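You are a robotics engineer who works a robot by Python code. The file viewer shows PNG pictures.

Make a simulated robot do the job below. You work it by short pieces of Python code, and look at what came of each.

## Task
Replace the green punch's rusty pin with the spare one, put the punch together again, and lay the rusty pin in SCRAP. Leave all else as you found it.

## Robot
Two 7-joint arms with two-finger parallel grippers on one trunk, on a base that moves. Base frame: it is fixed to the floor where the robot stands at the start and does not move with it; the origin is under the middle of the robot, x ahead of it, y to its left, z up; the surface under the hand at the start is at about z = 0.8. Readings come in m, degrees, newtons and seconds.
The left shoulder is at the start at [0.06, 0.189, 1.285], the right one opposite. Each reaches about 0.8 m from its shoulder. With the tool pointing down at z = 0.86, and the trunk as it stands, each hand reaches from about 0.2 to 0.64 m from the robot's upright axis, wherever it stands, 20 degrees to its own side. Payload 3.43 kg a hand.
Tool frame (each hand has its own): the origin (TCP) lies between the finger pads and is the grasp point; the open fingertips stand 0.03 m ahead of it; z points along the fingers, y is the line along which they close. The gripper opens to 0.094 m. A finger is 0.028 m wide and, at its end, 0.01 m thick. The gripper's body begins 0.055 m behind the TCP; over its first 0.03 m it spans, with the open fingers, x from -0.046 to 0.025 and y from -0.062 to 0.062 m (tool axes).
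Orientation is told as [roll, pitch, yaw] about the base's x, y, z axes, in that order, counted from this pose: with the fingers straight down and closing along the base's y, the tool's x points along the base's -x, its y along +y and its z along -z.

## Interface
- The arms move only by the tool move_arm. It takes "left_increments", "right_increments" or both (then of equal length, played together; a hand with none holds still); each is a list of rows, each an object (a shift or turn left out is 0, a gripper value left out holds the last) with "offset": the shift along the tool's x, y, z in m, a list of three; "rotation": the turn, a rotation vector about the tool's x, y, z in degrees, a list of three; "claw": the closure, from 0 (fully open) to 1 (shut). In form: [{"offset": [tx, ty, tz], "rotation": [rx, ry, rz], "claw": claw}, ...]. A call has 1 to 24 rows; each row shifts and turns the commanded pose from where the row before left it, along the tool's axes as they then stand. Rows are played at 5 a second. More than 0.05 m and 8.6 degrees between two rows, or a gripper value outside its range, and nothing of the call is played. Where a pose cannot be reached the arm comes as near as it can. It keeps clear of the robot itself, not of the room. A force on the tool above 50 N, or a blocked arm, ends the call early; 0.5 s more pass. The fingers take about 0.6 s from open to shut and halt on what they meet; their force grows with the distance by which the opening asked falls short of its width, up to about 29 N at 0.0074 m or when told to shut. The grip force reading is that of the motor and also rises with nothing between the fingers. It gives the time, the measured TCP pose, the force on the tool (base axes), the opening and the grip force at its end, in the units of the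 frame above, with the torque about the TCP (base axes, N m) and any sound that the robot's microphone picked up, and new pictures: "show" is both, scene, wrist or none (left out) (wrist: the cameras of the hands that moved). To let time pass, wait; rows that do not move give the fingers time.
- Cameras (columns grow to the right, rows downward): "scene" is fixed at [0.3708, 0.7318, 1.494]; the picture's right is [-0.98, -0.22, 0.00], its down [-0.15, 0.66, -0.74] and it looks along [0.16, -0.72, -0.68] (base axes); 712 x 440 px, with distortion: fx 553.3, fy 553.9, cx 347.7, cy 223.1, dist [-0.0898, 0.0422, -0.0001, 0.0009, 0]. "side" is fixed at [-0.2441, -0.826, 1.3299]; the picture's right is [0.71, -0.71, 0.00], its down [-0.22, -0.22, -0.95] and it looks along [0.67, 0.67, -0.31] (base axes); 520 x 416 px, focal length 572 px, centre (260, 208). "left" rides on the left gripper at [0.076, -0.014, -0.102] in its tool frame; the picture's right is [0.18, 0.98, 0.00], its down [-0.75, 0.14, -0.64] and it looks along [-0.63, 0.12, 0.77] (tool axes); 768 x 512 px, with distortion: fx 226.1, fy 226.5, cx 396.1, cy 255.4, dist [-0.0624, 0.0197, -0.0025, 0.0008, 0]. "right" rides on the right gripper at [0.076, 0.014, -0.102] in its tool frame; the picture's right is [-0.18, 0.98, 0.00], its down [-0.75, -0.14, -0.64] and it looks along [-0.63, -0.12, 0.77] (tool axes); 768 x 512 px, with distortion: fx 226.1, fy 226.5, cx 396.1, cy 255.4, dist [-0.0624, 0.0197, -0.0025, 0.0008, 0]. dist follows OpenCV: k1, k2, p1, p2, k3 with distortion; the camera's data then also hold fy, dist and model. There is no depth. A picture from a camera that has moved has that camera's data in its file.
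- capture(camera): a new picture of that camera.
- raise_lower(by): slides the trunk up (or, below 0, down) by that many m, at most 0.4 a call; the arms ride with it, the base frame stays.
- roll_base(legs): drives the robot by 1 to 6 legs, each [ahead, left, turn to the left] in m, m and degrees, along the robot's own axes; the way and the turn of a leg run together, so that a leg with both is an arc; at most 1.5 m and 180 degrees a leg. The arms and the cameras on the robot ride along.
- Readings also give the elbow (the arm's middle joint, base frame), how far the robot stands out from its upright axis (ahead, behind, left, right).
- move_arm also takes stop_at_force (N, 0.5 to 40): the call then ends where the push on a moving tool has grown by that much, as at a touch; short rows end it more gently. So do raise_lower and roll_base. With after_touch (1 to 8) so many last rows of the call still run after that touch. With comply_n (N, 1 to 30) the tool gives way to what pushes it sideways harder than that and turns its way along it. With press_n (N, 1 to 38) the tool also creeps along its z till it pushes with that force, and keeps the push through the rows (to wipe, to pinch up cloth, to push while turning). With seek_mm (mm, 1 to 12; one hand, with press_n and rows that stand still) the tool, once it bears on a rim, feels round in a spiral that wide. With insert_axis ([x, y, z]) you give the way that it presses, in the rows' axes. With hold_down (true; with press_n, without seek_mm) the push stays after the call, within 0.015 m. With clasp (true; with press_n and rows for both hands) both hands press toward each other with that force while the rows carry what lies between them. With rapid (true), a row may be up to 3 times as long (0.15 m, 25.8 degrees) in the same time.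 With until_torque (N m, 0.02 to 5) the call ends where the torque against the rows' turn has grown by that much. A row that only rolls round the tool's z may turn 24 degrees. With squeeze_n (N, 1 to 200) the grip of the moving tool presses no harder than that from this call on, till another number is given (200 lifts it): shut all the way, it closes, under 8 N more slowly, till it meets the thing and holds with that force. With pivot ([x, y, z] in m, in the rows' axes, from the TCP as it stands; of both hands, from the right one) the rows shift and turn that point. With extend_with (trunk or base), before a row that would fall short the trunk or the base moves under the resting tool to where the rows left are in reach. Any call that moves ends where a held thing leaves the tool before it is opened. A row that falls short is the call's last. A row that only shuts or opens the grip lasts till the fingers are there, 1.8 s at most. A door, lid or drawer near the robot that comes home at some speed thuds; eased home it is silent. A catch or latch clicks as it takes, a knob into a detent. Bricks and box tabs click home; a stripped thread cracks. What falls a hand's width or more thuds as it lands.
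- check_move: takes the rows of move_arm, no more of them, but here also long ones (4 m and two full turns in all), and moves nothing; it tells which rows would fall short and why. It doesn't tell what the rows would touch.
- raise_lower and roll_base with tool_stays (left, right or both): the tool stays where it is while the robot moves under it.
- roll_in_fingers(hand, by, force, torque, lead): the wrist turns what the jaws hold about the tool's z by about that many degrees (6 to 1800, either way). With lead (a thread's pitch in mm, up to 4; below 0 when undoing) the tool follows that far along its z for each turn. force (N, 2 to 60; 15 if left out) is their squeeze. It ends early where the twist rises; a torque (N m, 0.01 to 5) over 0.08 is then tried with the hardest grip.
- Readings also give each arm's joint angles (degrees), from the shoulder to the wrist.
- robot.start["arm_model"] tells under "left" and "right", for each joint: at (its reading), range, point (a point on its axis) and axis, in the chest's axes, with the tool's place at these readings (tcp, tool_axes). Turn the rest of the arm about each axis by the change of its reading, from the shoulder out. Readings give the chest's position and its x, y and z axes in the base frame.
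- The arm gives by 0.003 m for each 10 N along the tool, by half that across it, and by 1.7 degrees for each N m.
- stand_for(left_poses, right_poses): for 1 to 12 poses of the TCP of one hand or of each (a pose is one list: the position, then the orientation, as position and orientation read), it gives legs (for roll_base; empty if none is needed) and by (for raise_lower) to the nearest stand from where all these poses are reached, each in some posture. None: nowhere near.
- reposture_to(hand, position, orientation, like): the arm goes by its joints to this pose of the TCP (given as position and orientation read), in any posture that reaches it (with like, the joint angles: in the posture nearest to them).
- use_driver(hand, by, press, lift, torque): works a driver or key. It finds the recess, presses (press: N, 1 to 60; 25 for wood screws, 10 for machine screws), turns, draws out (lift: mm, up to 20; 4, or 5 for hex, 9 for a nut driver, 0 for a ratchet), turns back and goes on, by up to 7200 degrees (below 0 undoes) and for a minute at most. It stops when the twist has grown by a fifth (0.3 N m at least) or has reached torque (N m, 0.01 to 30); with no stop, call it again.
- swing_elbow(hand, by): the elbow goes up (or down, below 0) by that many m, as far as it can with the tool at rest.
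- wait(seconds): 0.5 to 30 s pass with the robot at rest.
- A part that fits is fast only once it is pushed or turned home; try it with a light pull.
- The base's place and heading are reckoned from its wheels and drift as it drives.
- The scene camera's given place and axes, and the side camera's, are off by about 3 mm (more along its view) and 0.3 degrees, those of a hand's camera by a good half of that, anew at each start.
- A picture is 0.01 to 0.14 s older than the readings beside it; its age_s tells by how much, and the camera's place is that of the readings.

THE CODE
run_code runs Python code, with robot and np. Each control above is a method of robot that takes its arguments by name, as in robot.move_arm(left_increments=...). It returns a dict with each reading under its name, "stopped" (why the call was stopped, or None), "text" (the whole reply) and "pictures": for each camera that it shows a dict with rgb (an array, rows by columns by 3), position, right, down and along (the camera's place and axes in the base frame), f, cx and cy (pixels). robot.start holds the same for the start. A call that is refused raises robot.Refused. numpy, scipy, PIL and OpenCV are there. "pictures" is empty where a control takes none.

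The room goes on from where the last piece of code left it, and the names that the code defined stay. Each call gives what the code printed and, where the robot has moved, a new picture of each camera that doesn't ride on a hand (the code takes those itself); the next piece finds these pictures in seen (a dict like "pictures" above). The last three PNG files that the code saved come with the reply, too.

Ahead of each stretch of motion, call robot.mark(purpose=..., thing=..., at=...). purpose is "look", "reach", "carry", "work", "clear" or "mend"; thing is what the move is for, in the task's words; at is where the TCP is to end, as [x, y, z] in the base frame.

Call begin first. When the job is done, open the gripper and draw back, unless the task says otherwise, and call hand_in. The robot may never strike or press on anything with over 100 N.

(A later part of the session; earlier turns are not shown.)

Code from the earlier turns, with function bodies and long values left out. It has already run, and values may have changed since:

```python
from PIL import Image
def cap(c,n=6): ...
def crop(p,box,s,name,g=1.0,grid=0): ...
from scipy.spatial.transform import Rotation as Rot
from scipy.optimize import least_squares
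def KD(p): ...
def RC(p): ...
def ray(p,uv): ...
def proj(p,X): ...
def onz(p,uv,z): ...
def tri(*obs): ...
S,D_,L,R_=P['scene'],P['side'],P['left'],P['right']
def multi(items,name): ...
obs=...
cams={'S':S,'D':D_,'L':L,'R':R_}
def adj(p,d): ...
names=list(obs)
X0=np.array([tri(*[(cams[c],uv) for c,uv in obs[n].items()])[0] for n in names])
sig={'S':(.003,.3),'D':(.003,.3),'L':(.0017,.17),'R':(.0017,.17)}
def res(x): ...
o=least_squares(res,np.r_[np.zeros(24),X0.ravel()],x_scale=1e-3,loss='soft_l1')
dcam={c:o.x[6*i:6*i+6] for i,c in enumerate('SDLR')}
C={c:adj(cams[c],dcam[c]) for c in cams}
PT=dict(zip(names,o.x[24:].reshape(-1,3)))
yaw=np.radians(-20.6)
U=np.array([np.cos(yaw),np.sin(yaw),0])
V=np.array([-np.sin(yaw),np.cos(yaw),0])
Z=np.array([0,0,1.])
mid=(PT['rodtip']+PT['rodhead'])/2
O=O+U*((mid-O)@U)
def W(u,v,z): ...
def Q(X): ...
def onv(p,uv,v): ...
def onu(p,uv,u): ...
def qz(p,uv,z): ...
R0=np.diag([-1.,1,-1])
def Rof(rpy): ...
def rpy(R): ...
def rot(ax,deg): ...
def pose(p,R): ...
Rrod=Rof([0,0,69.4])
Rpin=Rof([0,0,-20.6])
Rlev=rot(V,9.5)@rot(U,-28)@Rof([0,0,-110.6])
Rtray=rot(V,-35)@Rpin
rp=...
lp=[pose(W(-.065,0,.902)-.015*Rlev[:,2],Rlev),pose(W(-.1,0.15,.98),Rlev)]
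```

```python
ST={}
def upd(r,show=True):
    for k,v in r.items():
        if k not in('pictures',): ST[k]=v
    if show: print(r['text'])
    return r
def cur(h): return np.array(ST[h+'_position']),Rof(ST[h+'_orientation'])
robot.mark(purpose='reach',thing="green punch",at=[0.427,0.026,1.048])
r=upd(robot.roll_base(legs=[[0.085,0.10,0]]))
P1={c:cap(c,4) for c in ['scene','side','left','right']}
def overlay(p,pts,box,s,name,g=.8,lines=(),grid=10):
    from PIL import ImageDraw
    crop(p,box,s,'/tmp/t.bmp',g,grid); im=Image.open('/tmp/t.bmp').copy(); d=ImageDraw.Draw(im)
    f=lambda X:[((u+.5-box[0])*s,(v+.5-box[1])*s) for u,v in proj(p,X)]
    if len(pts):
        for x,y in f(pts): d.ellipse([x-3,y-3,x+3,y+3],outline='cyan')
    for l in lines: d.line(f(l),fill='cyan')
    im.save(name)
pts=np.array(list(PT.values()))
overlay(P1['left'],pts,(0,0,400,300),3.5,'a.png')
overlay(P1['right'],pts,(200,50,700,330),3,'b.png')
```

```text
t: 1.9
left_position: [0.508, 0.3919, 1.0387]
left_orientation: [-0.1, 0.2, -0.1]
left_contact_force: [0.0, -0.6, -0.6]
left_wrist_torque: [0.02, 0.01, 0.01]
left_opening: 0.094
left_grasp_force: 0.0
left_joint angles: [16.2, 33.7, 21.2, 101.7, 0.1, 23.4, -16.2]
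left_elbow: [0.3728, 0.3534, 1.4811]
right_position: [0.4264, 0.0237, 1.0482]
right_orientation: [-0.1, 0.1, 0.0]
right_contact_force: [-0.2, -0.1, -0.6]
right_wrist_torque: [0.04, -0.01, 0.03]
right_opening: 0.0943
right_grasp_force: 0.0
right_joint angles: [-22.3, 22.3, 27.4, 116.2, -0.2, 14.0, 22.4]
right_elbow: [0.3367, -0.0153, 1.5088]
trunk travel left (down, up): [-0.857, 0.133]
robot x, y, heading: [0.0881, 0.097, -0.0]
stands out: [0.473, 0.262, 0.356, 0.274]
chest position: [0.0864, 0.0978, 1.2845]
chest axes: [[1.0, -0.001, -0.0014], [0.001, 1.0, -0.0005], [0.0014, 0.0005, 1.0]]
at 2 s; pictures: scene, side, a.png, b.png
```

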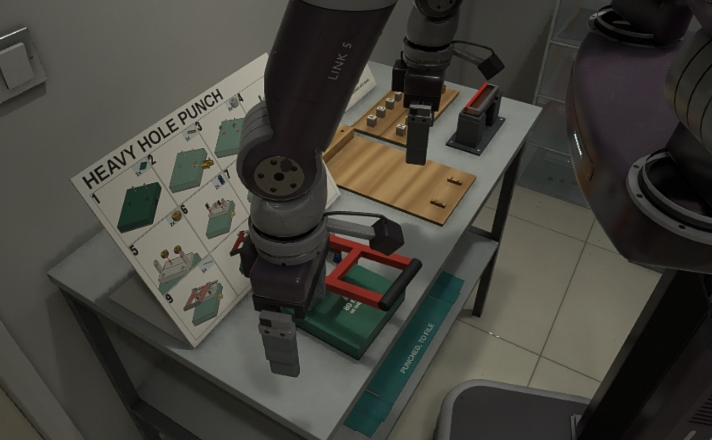

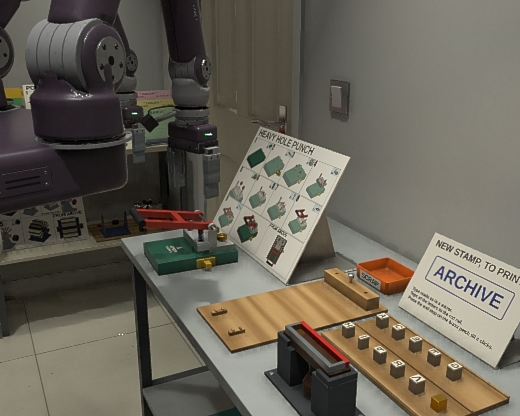

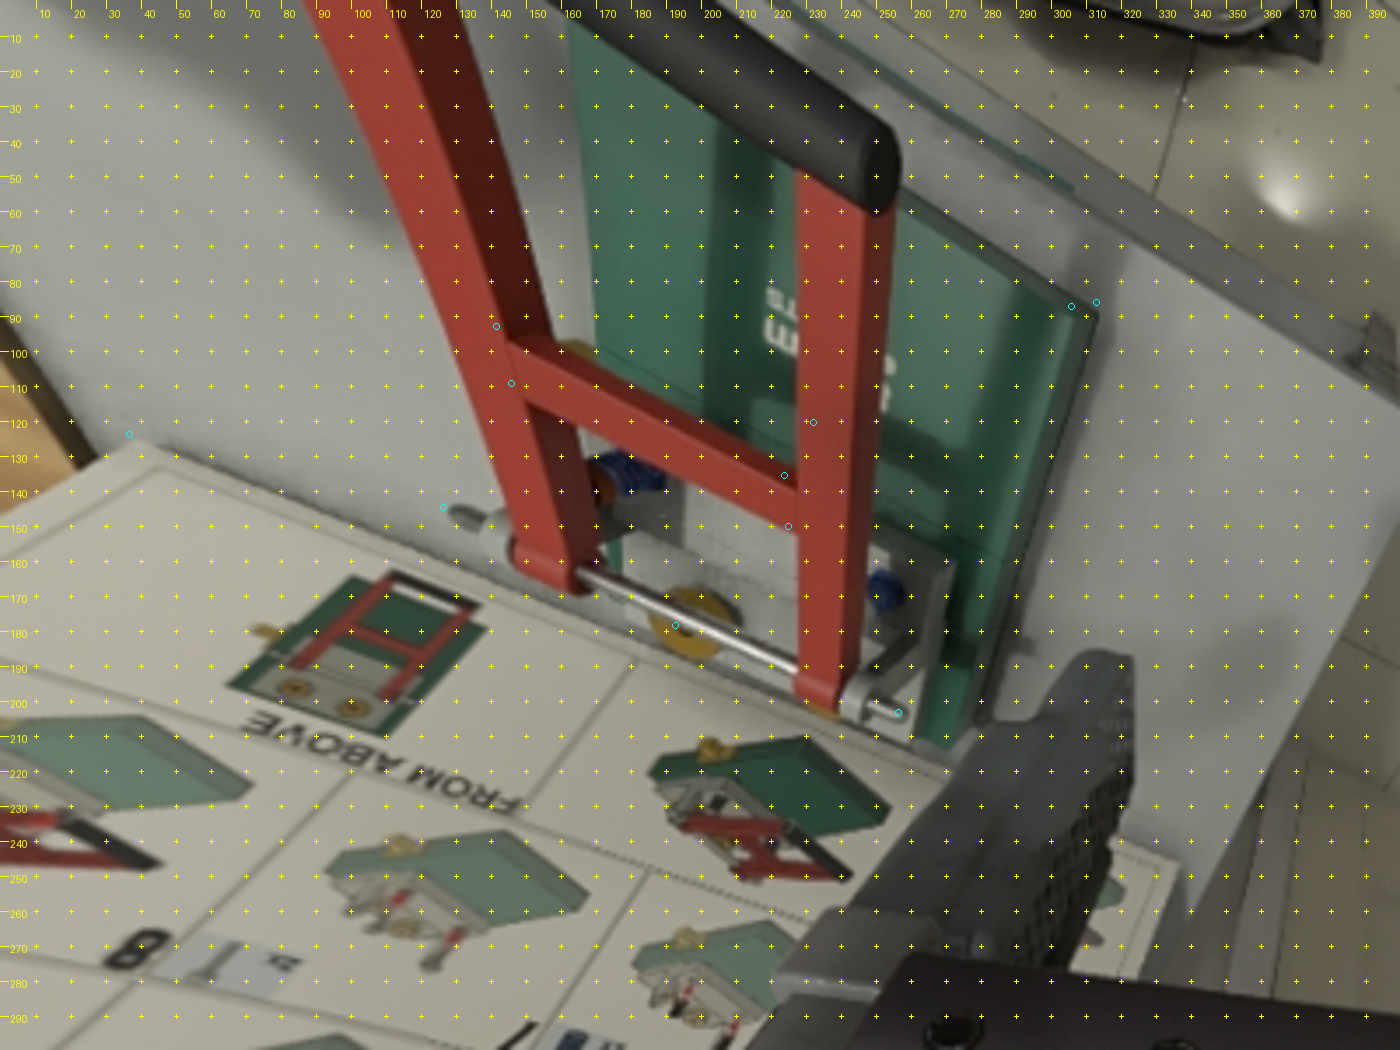

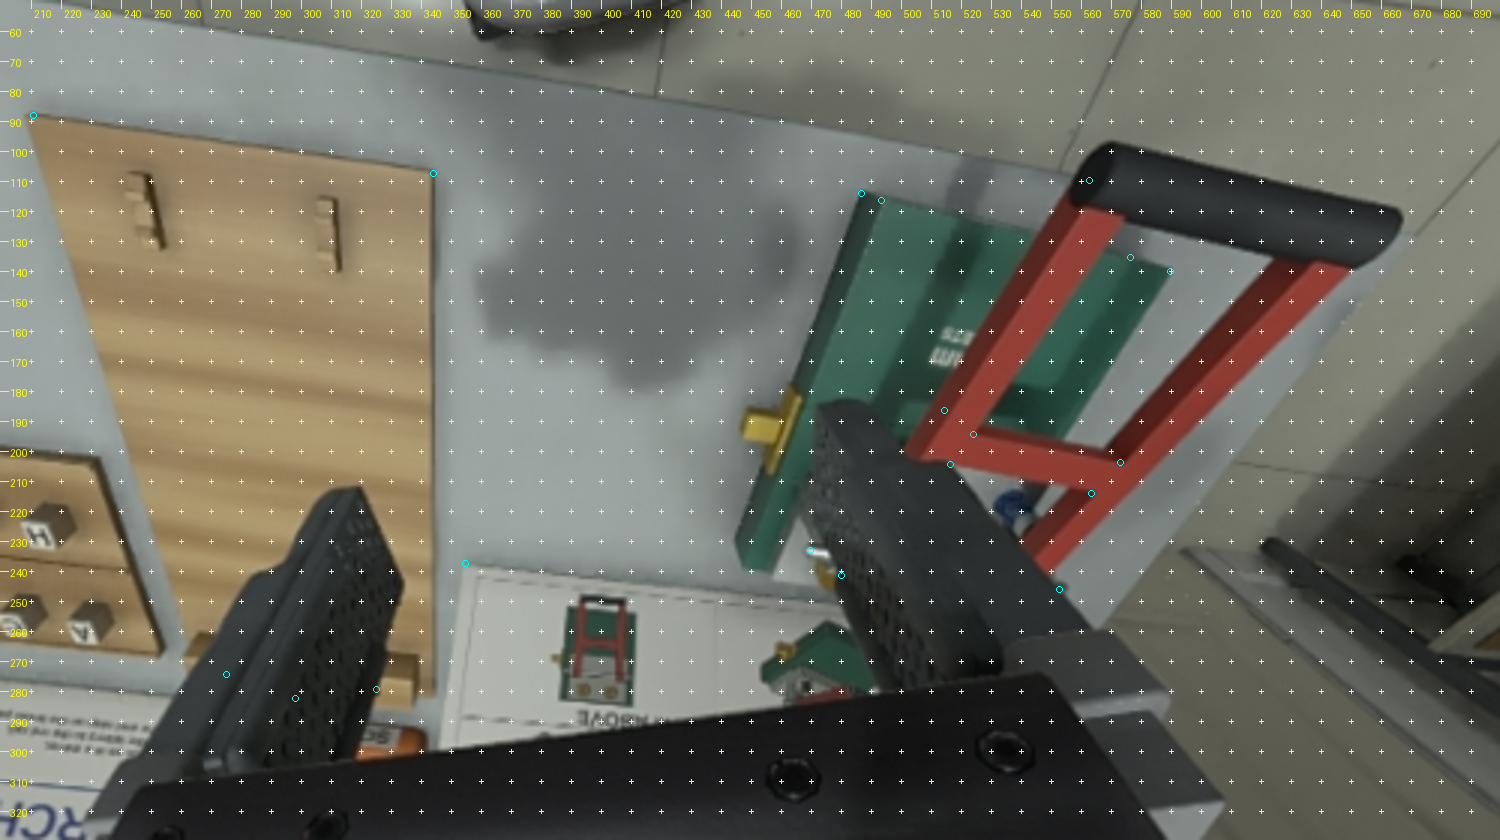

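```python
from scipy.spatial.transform import Slerp
def claw(op): return float(np.clip(1-op/0.094,0,1))
def rows_from(p0,Rs0,poses,claws=None):
    rows=[];p,R=np.array(p0),Rs0
    for i,(q,Rq) in enumerate(poses):
        row={'offset':(R.T@(q-p)).tolist(),'rotation':np.degrees(Rot.from_matrix(R.T@Rq).as_rotvec()).tolist()}
        if claws is not None and claws[i] is not None: row['claw']=float(claws[i])
        rows.append(row);p,R=q,Rq
    return rows
def rounded(pts,rad):
    pts=[np.array(p,float) for p in pts]; out=[pts[0]]
    for i in range(1,len(pts)-1):
        a,b,c=pts[i-1],pts[i],pts[i+1]; la,lc=np.linalg.norm(a-b),np.linalg.norm(c-b)
        r=rad[i-1] if hasattr(rad,'__len__') else rad
        ra=min(r,la*(1 if i==1 else .5)); rc=min(r*1.5,lc*(1 if i==len(pts)-2 else .5)) if i<len(pts)-2 else min(r,lc)
        A=b+(a-b)/la*ra; Cc=b+(c-b)/lc*rc
        for t in np.linspace(0,1,20): out.append((1-t)**2*A+2*t*(1-t)*b+t*t*Cc)
    out.append(pts[-1]); return np.array(out)
def ease(t,a=.25):
    tt=np.linspace(0,1,400); v=np.minimum(1,np.minimum(tt/a,(1-tt)/a)); s=np.cumsum(v); s=(s-s[0])/(s[-1]-s[0]); return np.interp(t,tt,s)
def plan(start,pts,R1,n,rad=.03,rwin=(0,1),op=None,owin=(0,.8)):
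    p0,Ra=start; poly=rounded([p0]+list(pts),rad)
    s=np.r_[0,np.cumsum(np.linalg.norm(np.diff(poly,axis=0),axis=1))+1e-12]
    f=ease(np.arange(1,n+1)/n); sl=Slerp([0,1],Rot.from_matrix([Ra,R1]))
    poses=[(np.array([np.interp(x*s[-1],s,poly[:,k]) for k in range(3)]),sl(np.clip((x-rwin[0])/(rwin[1]-rwin[0]),0,1)).as_matrix()) for x in f]
    cl=None
    if op is not None: cl=[claw(op[0]+(op[1]-op[0])*np.clip((x-owin[0])/(owin[1]-owin[0]),0,1)) for x in f]
    rows=rows_from(p0,Ra,poses,cl)
    print('max step',max(np.linalg.norm(r['offset']) for r in rows).round(4),max(np.linalg.norm(r['rotation']) for r in rows).round(2))
    return rows
def state(h):
    p,R=cur(h); B=np.array([U,V,Z])
    print(h,'Q',(Q(p)*1000).round(1),'rpy',ST[h+'_orientation'],'F',(B@ST[h+'_contact_force']).round(1),'T',(B@ST[h+'_wrist_torque']).round(2),'op',ST[h+'_opening'],'gf',ST[h+'_grasp_force'],'j',ST[h+'_joint angles'])
def mv(**k):
    r=upd(robot.move_arm(**k),False)
    known=('left_','right_','t:','trunk','robot x','stands','chest')
    print('t',r['t'],'stopped:',r['stopped'],[l for l in r['text'].split('\n') if not l.startswith(known)])
    state('left');state('right'); return r
gL=W(-.066,.003,.902)-.015*Rlev[:,2]
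preL=gL-.05*Rlev[:,2]
preR=W(0,-.074,.955)
rl=plan(cur('left'),[preL-.04*Rlev[:,2],preL],Rlev,20,op=(.094,.04),rwin=(0,.95))
rr=plan(cur('right'),[preR+.05*Z-.01*V,preR],Rrod,20,op=(.094,.035),rwin=(0,.9))
print(robot.check_move(left_increments=rl,right_increments=rr)['text'])
```

```text
max step 0.0134 7.78
max step 0.012 5.14
every row is in reach
at 2 s; pictures: scene, side
```

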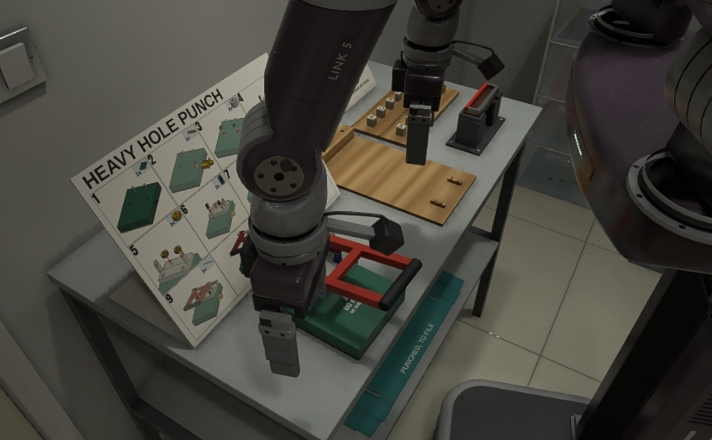

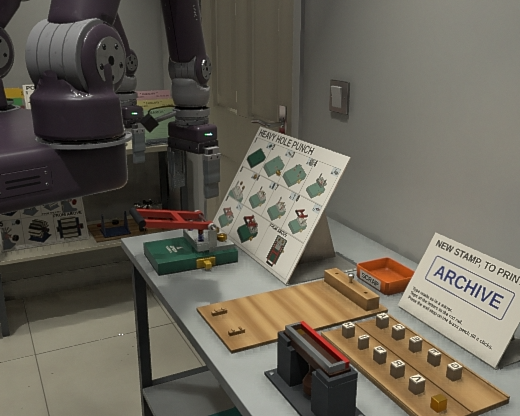

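```python
robot.mark(purpose='reach',thing="punch's lever and hinge rod",at=preR.tolist())
mv(left_increments=rl,right_increments=rr)
print(Q(preL)*1000,rpy(Rlev),Q(preR)*1000)
P2={c:cap(c,4) for c in ['scene','side','left','right']}
overlay(P2['left'],pts,(200,60,600,320),4,'a.png',grid=20)
overlay(P2['right'],pts,(200,60,600,320),4,'b.png',grid=20)
```

```text
t 7.0 stopped: None ["left joints allow a turn about the tool's z of: [40.0, -300.0]", "right joints allow a turn about the tool's z of: [210.0, -120.0]"]
left Q [-57.   34.1 960.7] rpy [-10.8, -27.6, -105.4] F [ 0.2 -0.2 -0.7] T [-0.01 -0.01  0.  ] op 0.039 gf 0.0 j [1.7, 53.9, 27.2, 73.2, 30.1, 49.4, -134.3]
right Q [ -0.6 -75.7 955. ] rpy [-0.2, 0.0, 69.3] F [-0.1 -0.5  0.6] T [-0.01 -0.   -0.01] op 0.0342 gf 0.1 j [-25.8, 53.1, 20.3, 82.0, -0.4, 24.4, -43.1]
[-56.5277  33.5157 958.6045] [ -10.7318  -27.583  -105.5847] [ -0. -74. 955.]
at 7 s; pictures: scene, side, a.png, b.png
```

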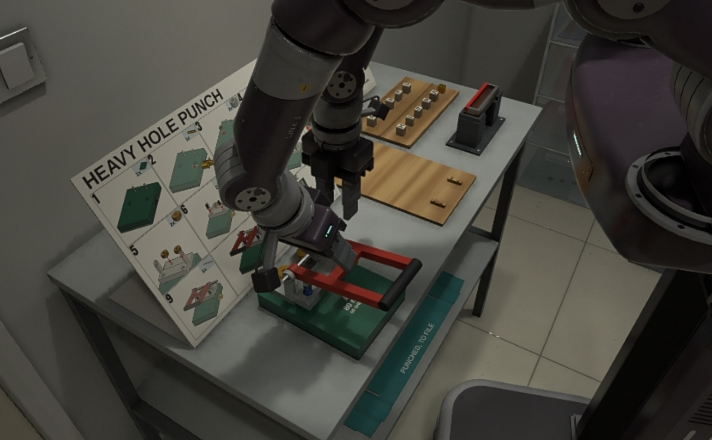

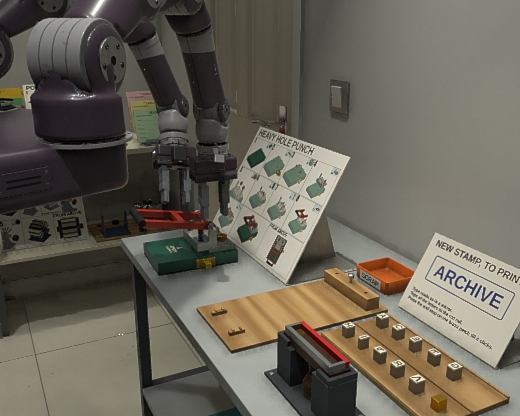

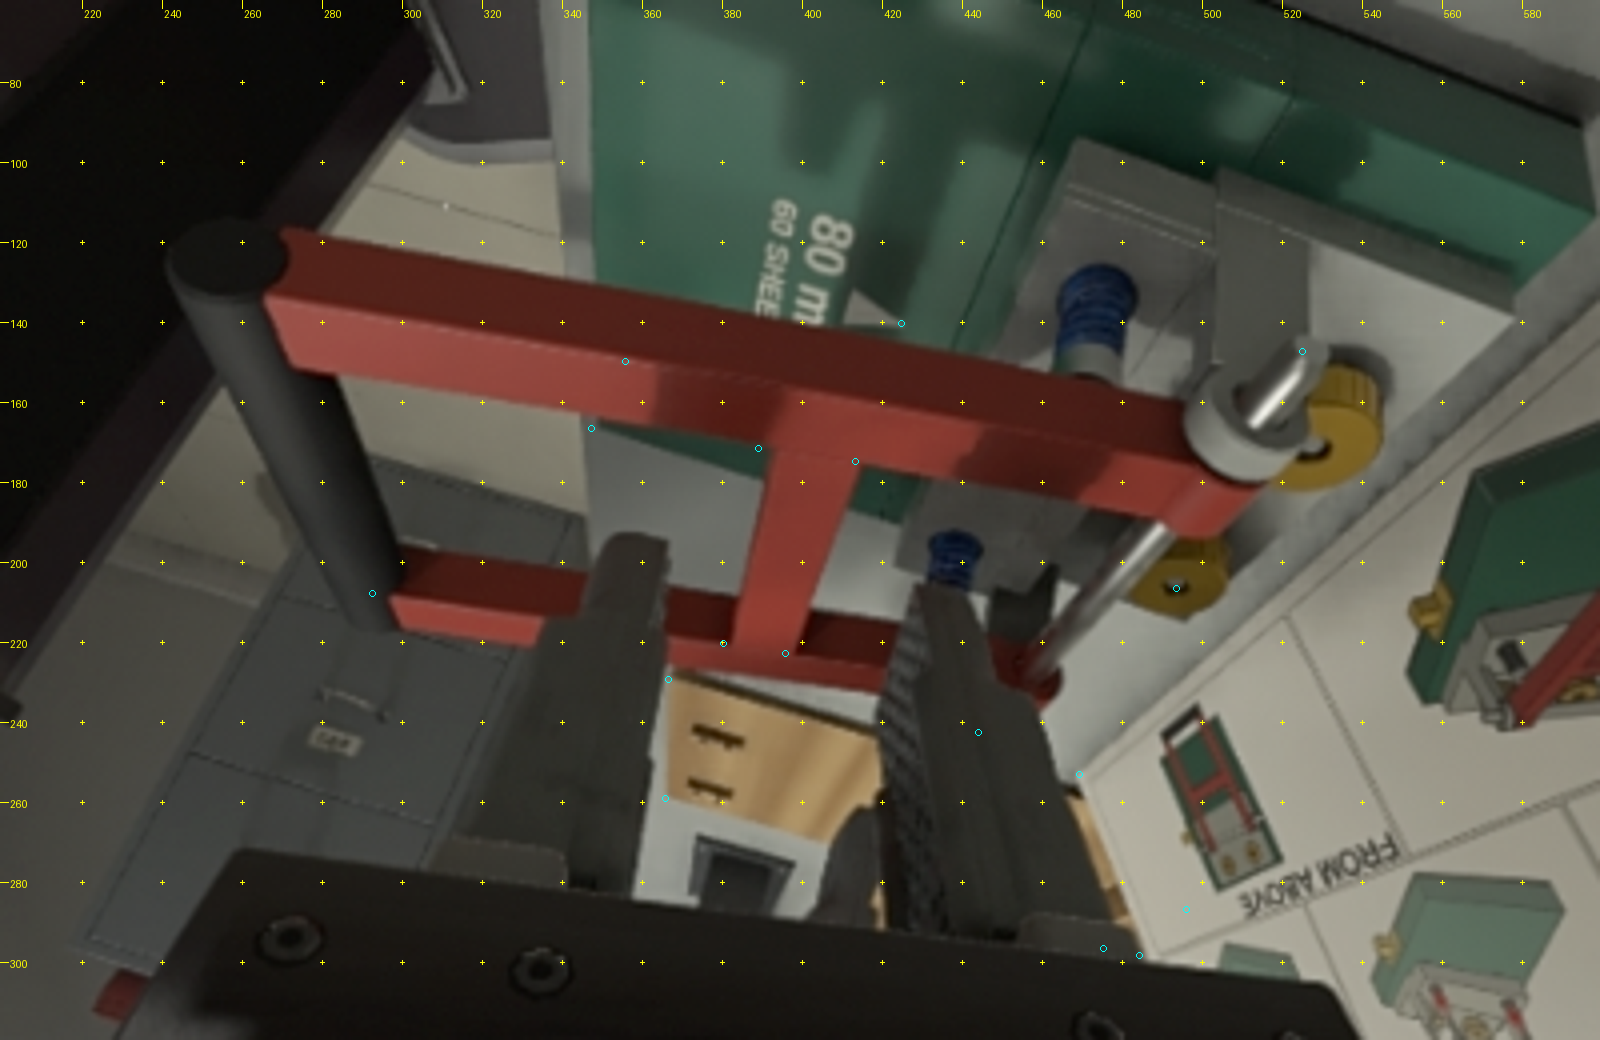

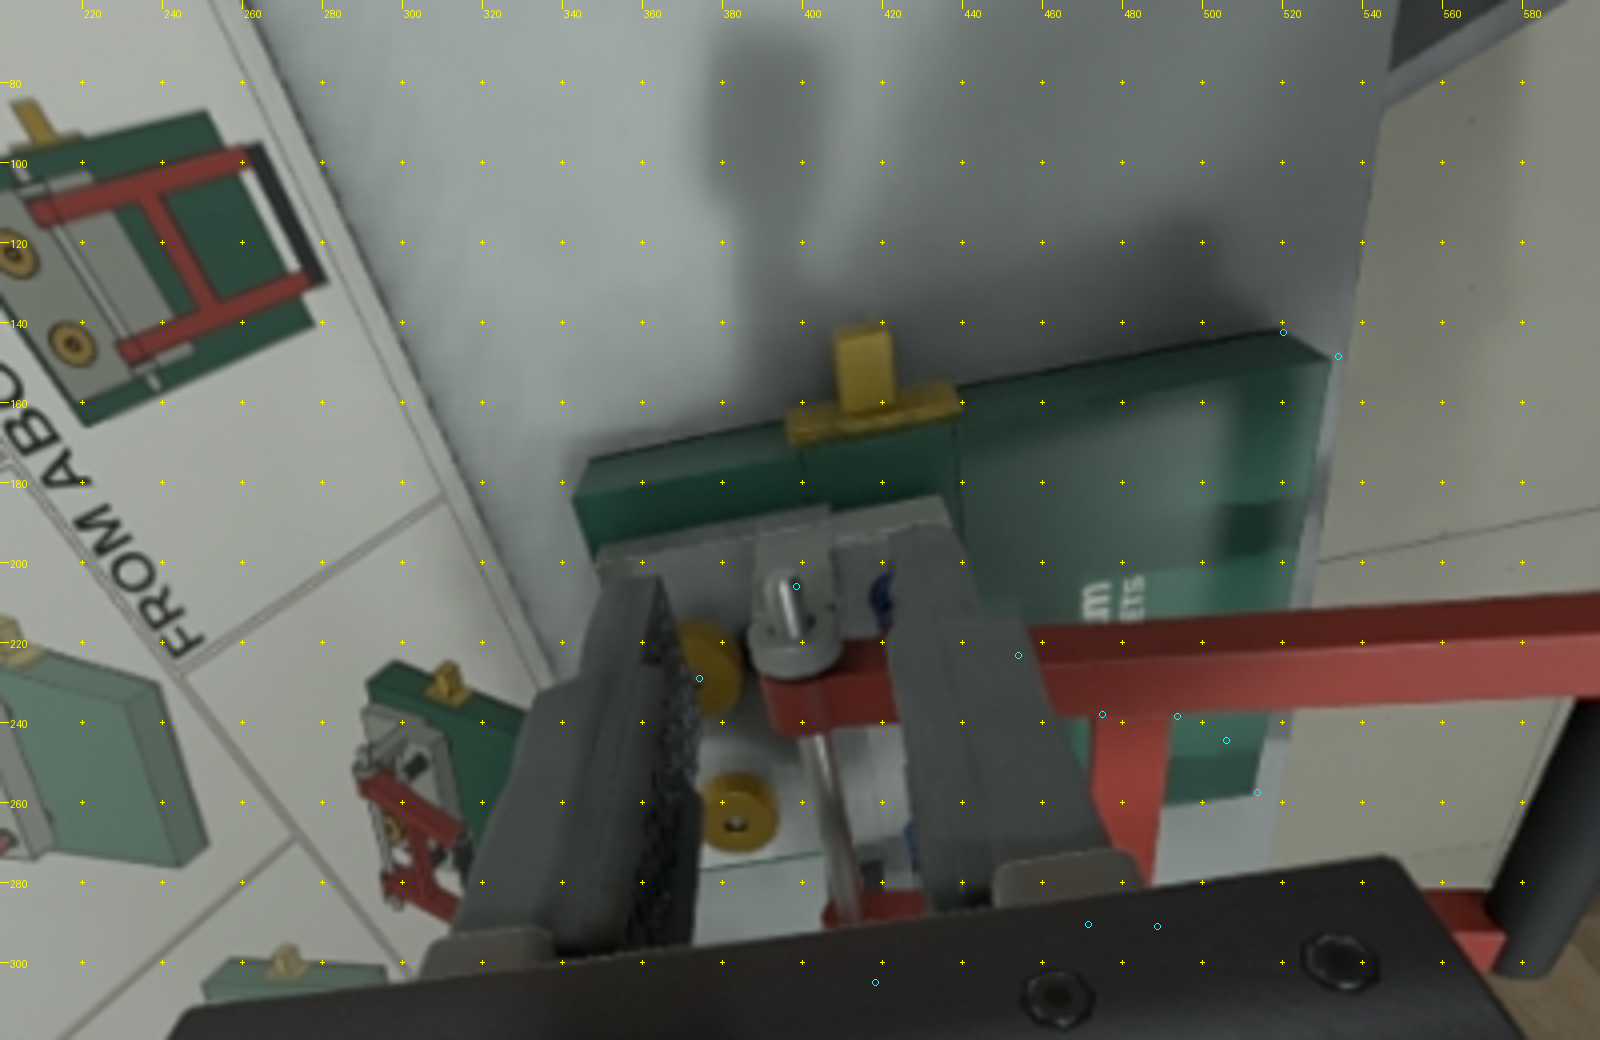

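```python
crop(P2['right'],(335,165,505,300),9,'a.png',.7,10)
crop(P2['left'],(375,85,605,245),7,'b.png',.75,10)
multi([(P2['right'],(378,192,418,242),20,0.8,5),(P2['left'],(490,138,540,198),16,0.8,5)],'c.png')
```

```text
at 7 s; pictures: a.png, b.png, c.png
```

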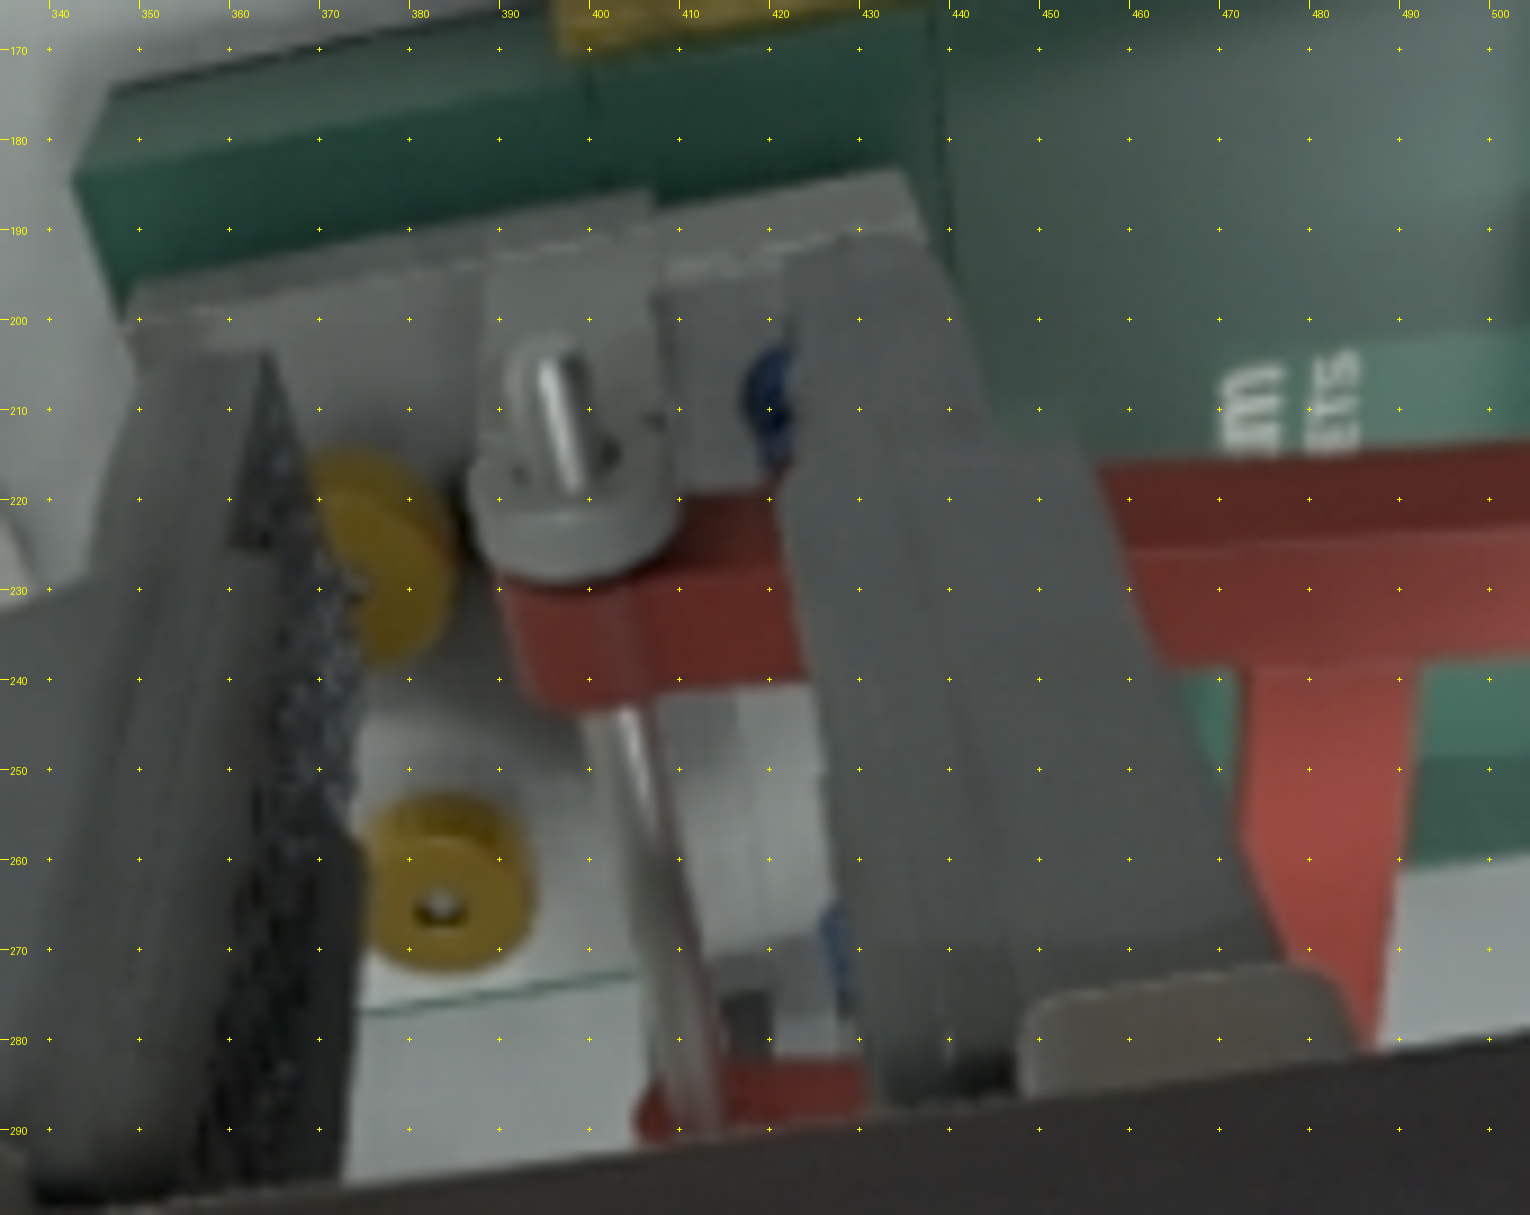

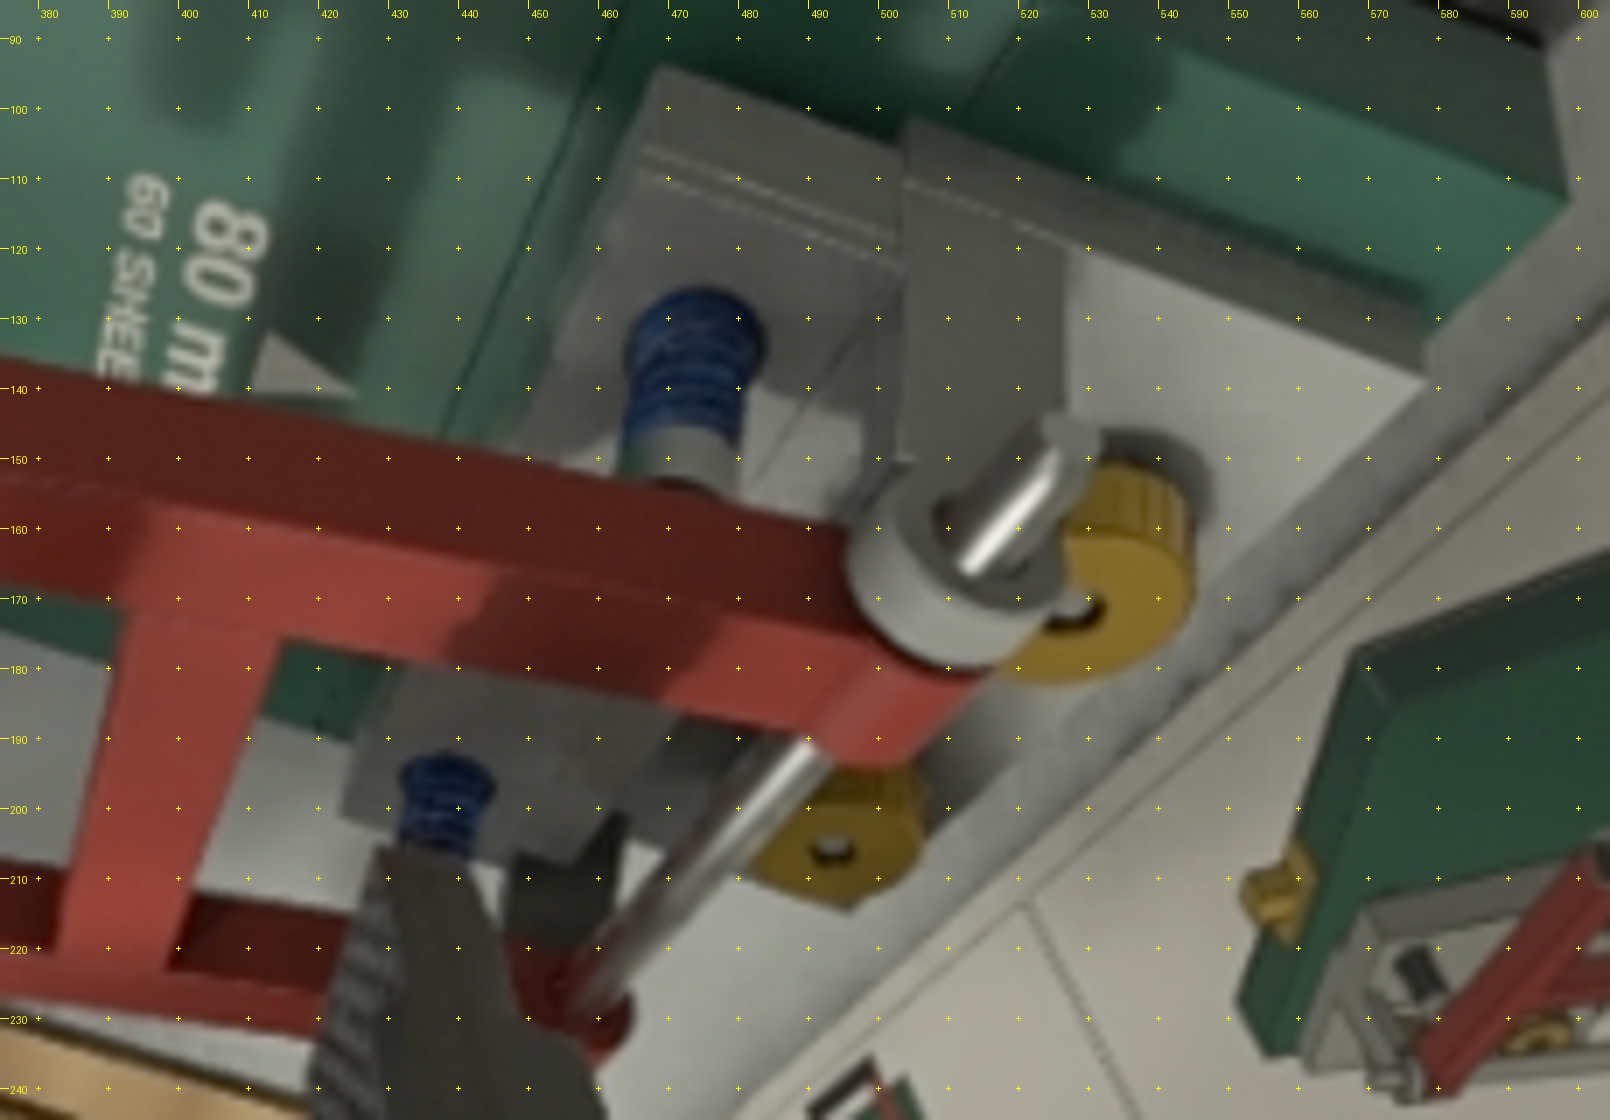

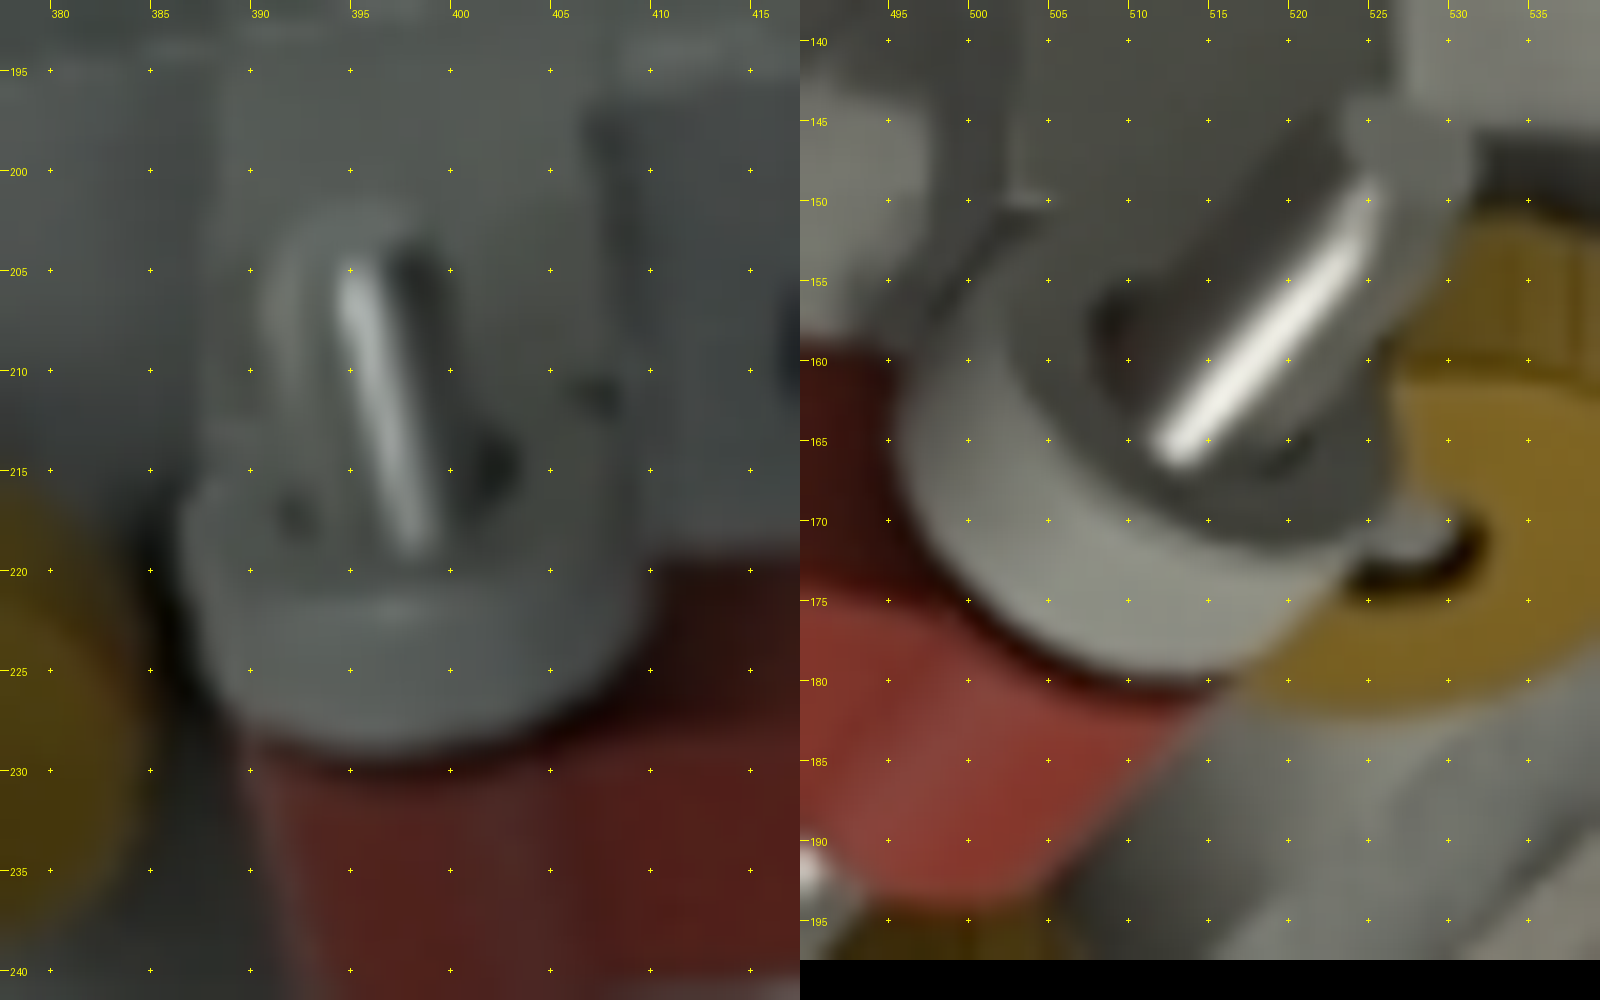

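```python
crop(P1['left'],(115,75,325,225),7.5,'a.png',.75,10)
crop(P1['right'],(435,90,675,255),6.5,'b.png',.75,10)
multi([(P2['left'],(330,0,630,180),3.5,0.7,10),(P2['right'],(490,130,550,270),6,0.7,10)],'c.png')
```

```text
at 7 s; pictures: a.png, b.png, c.png
```

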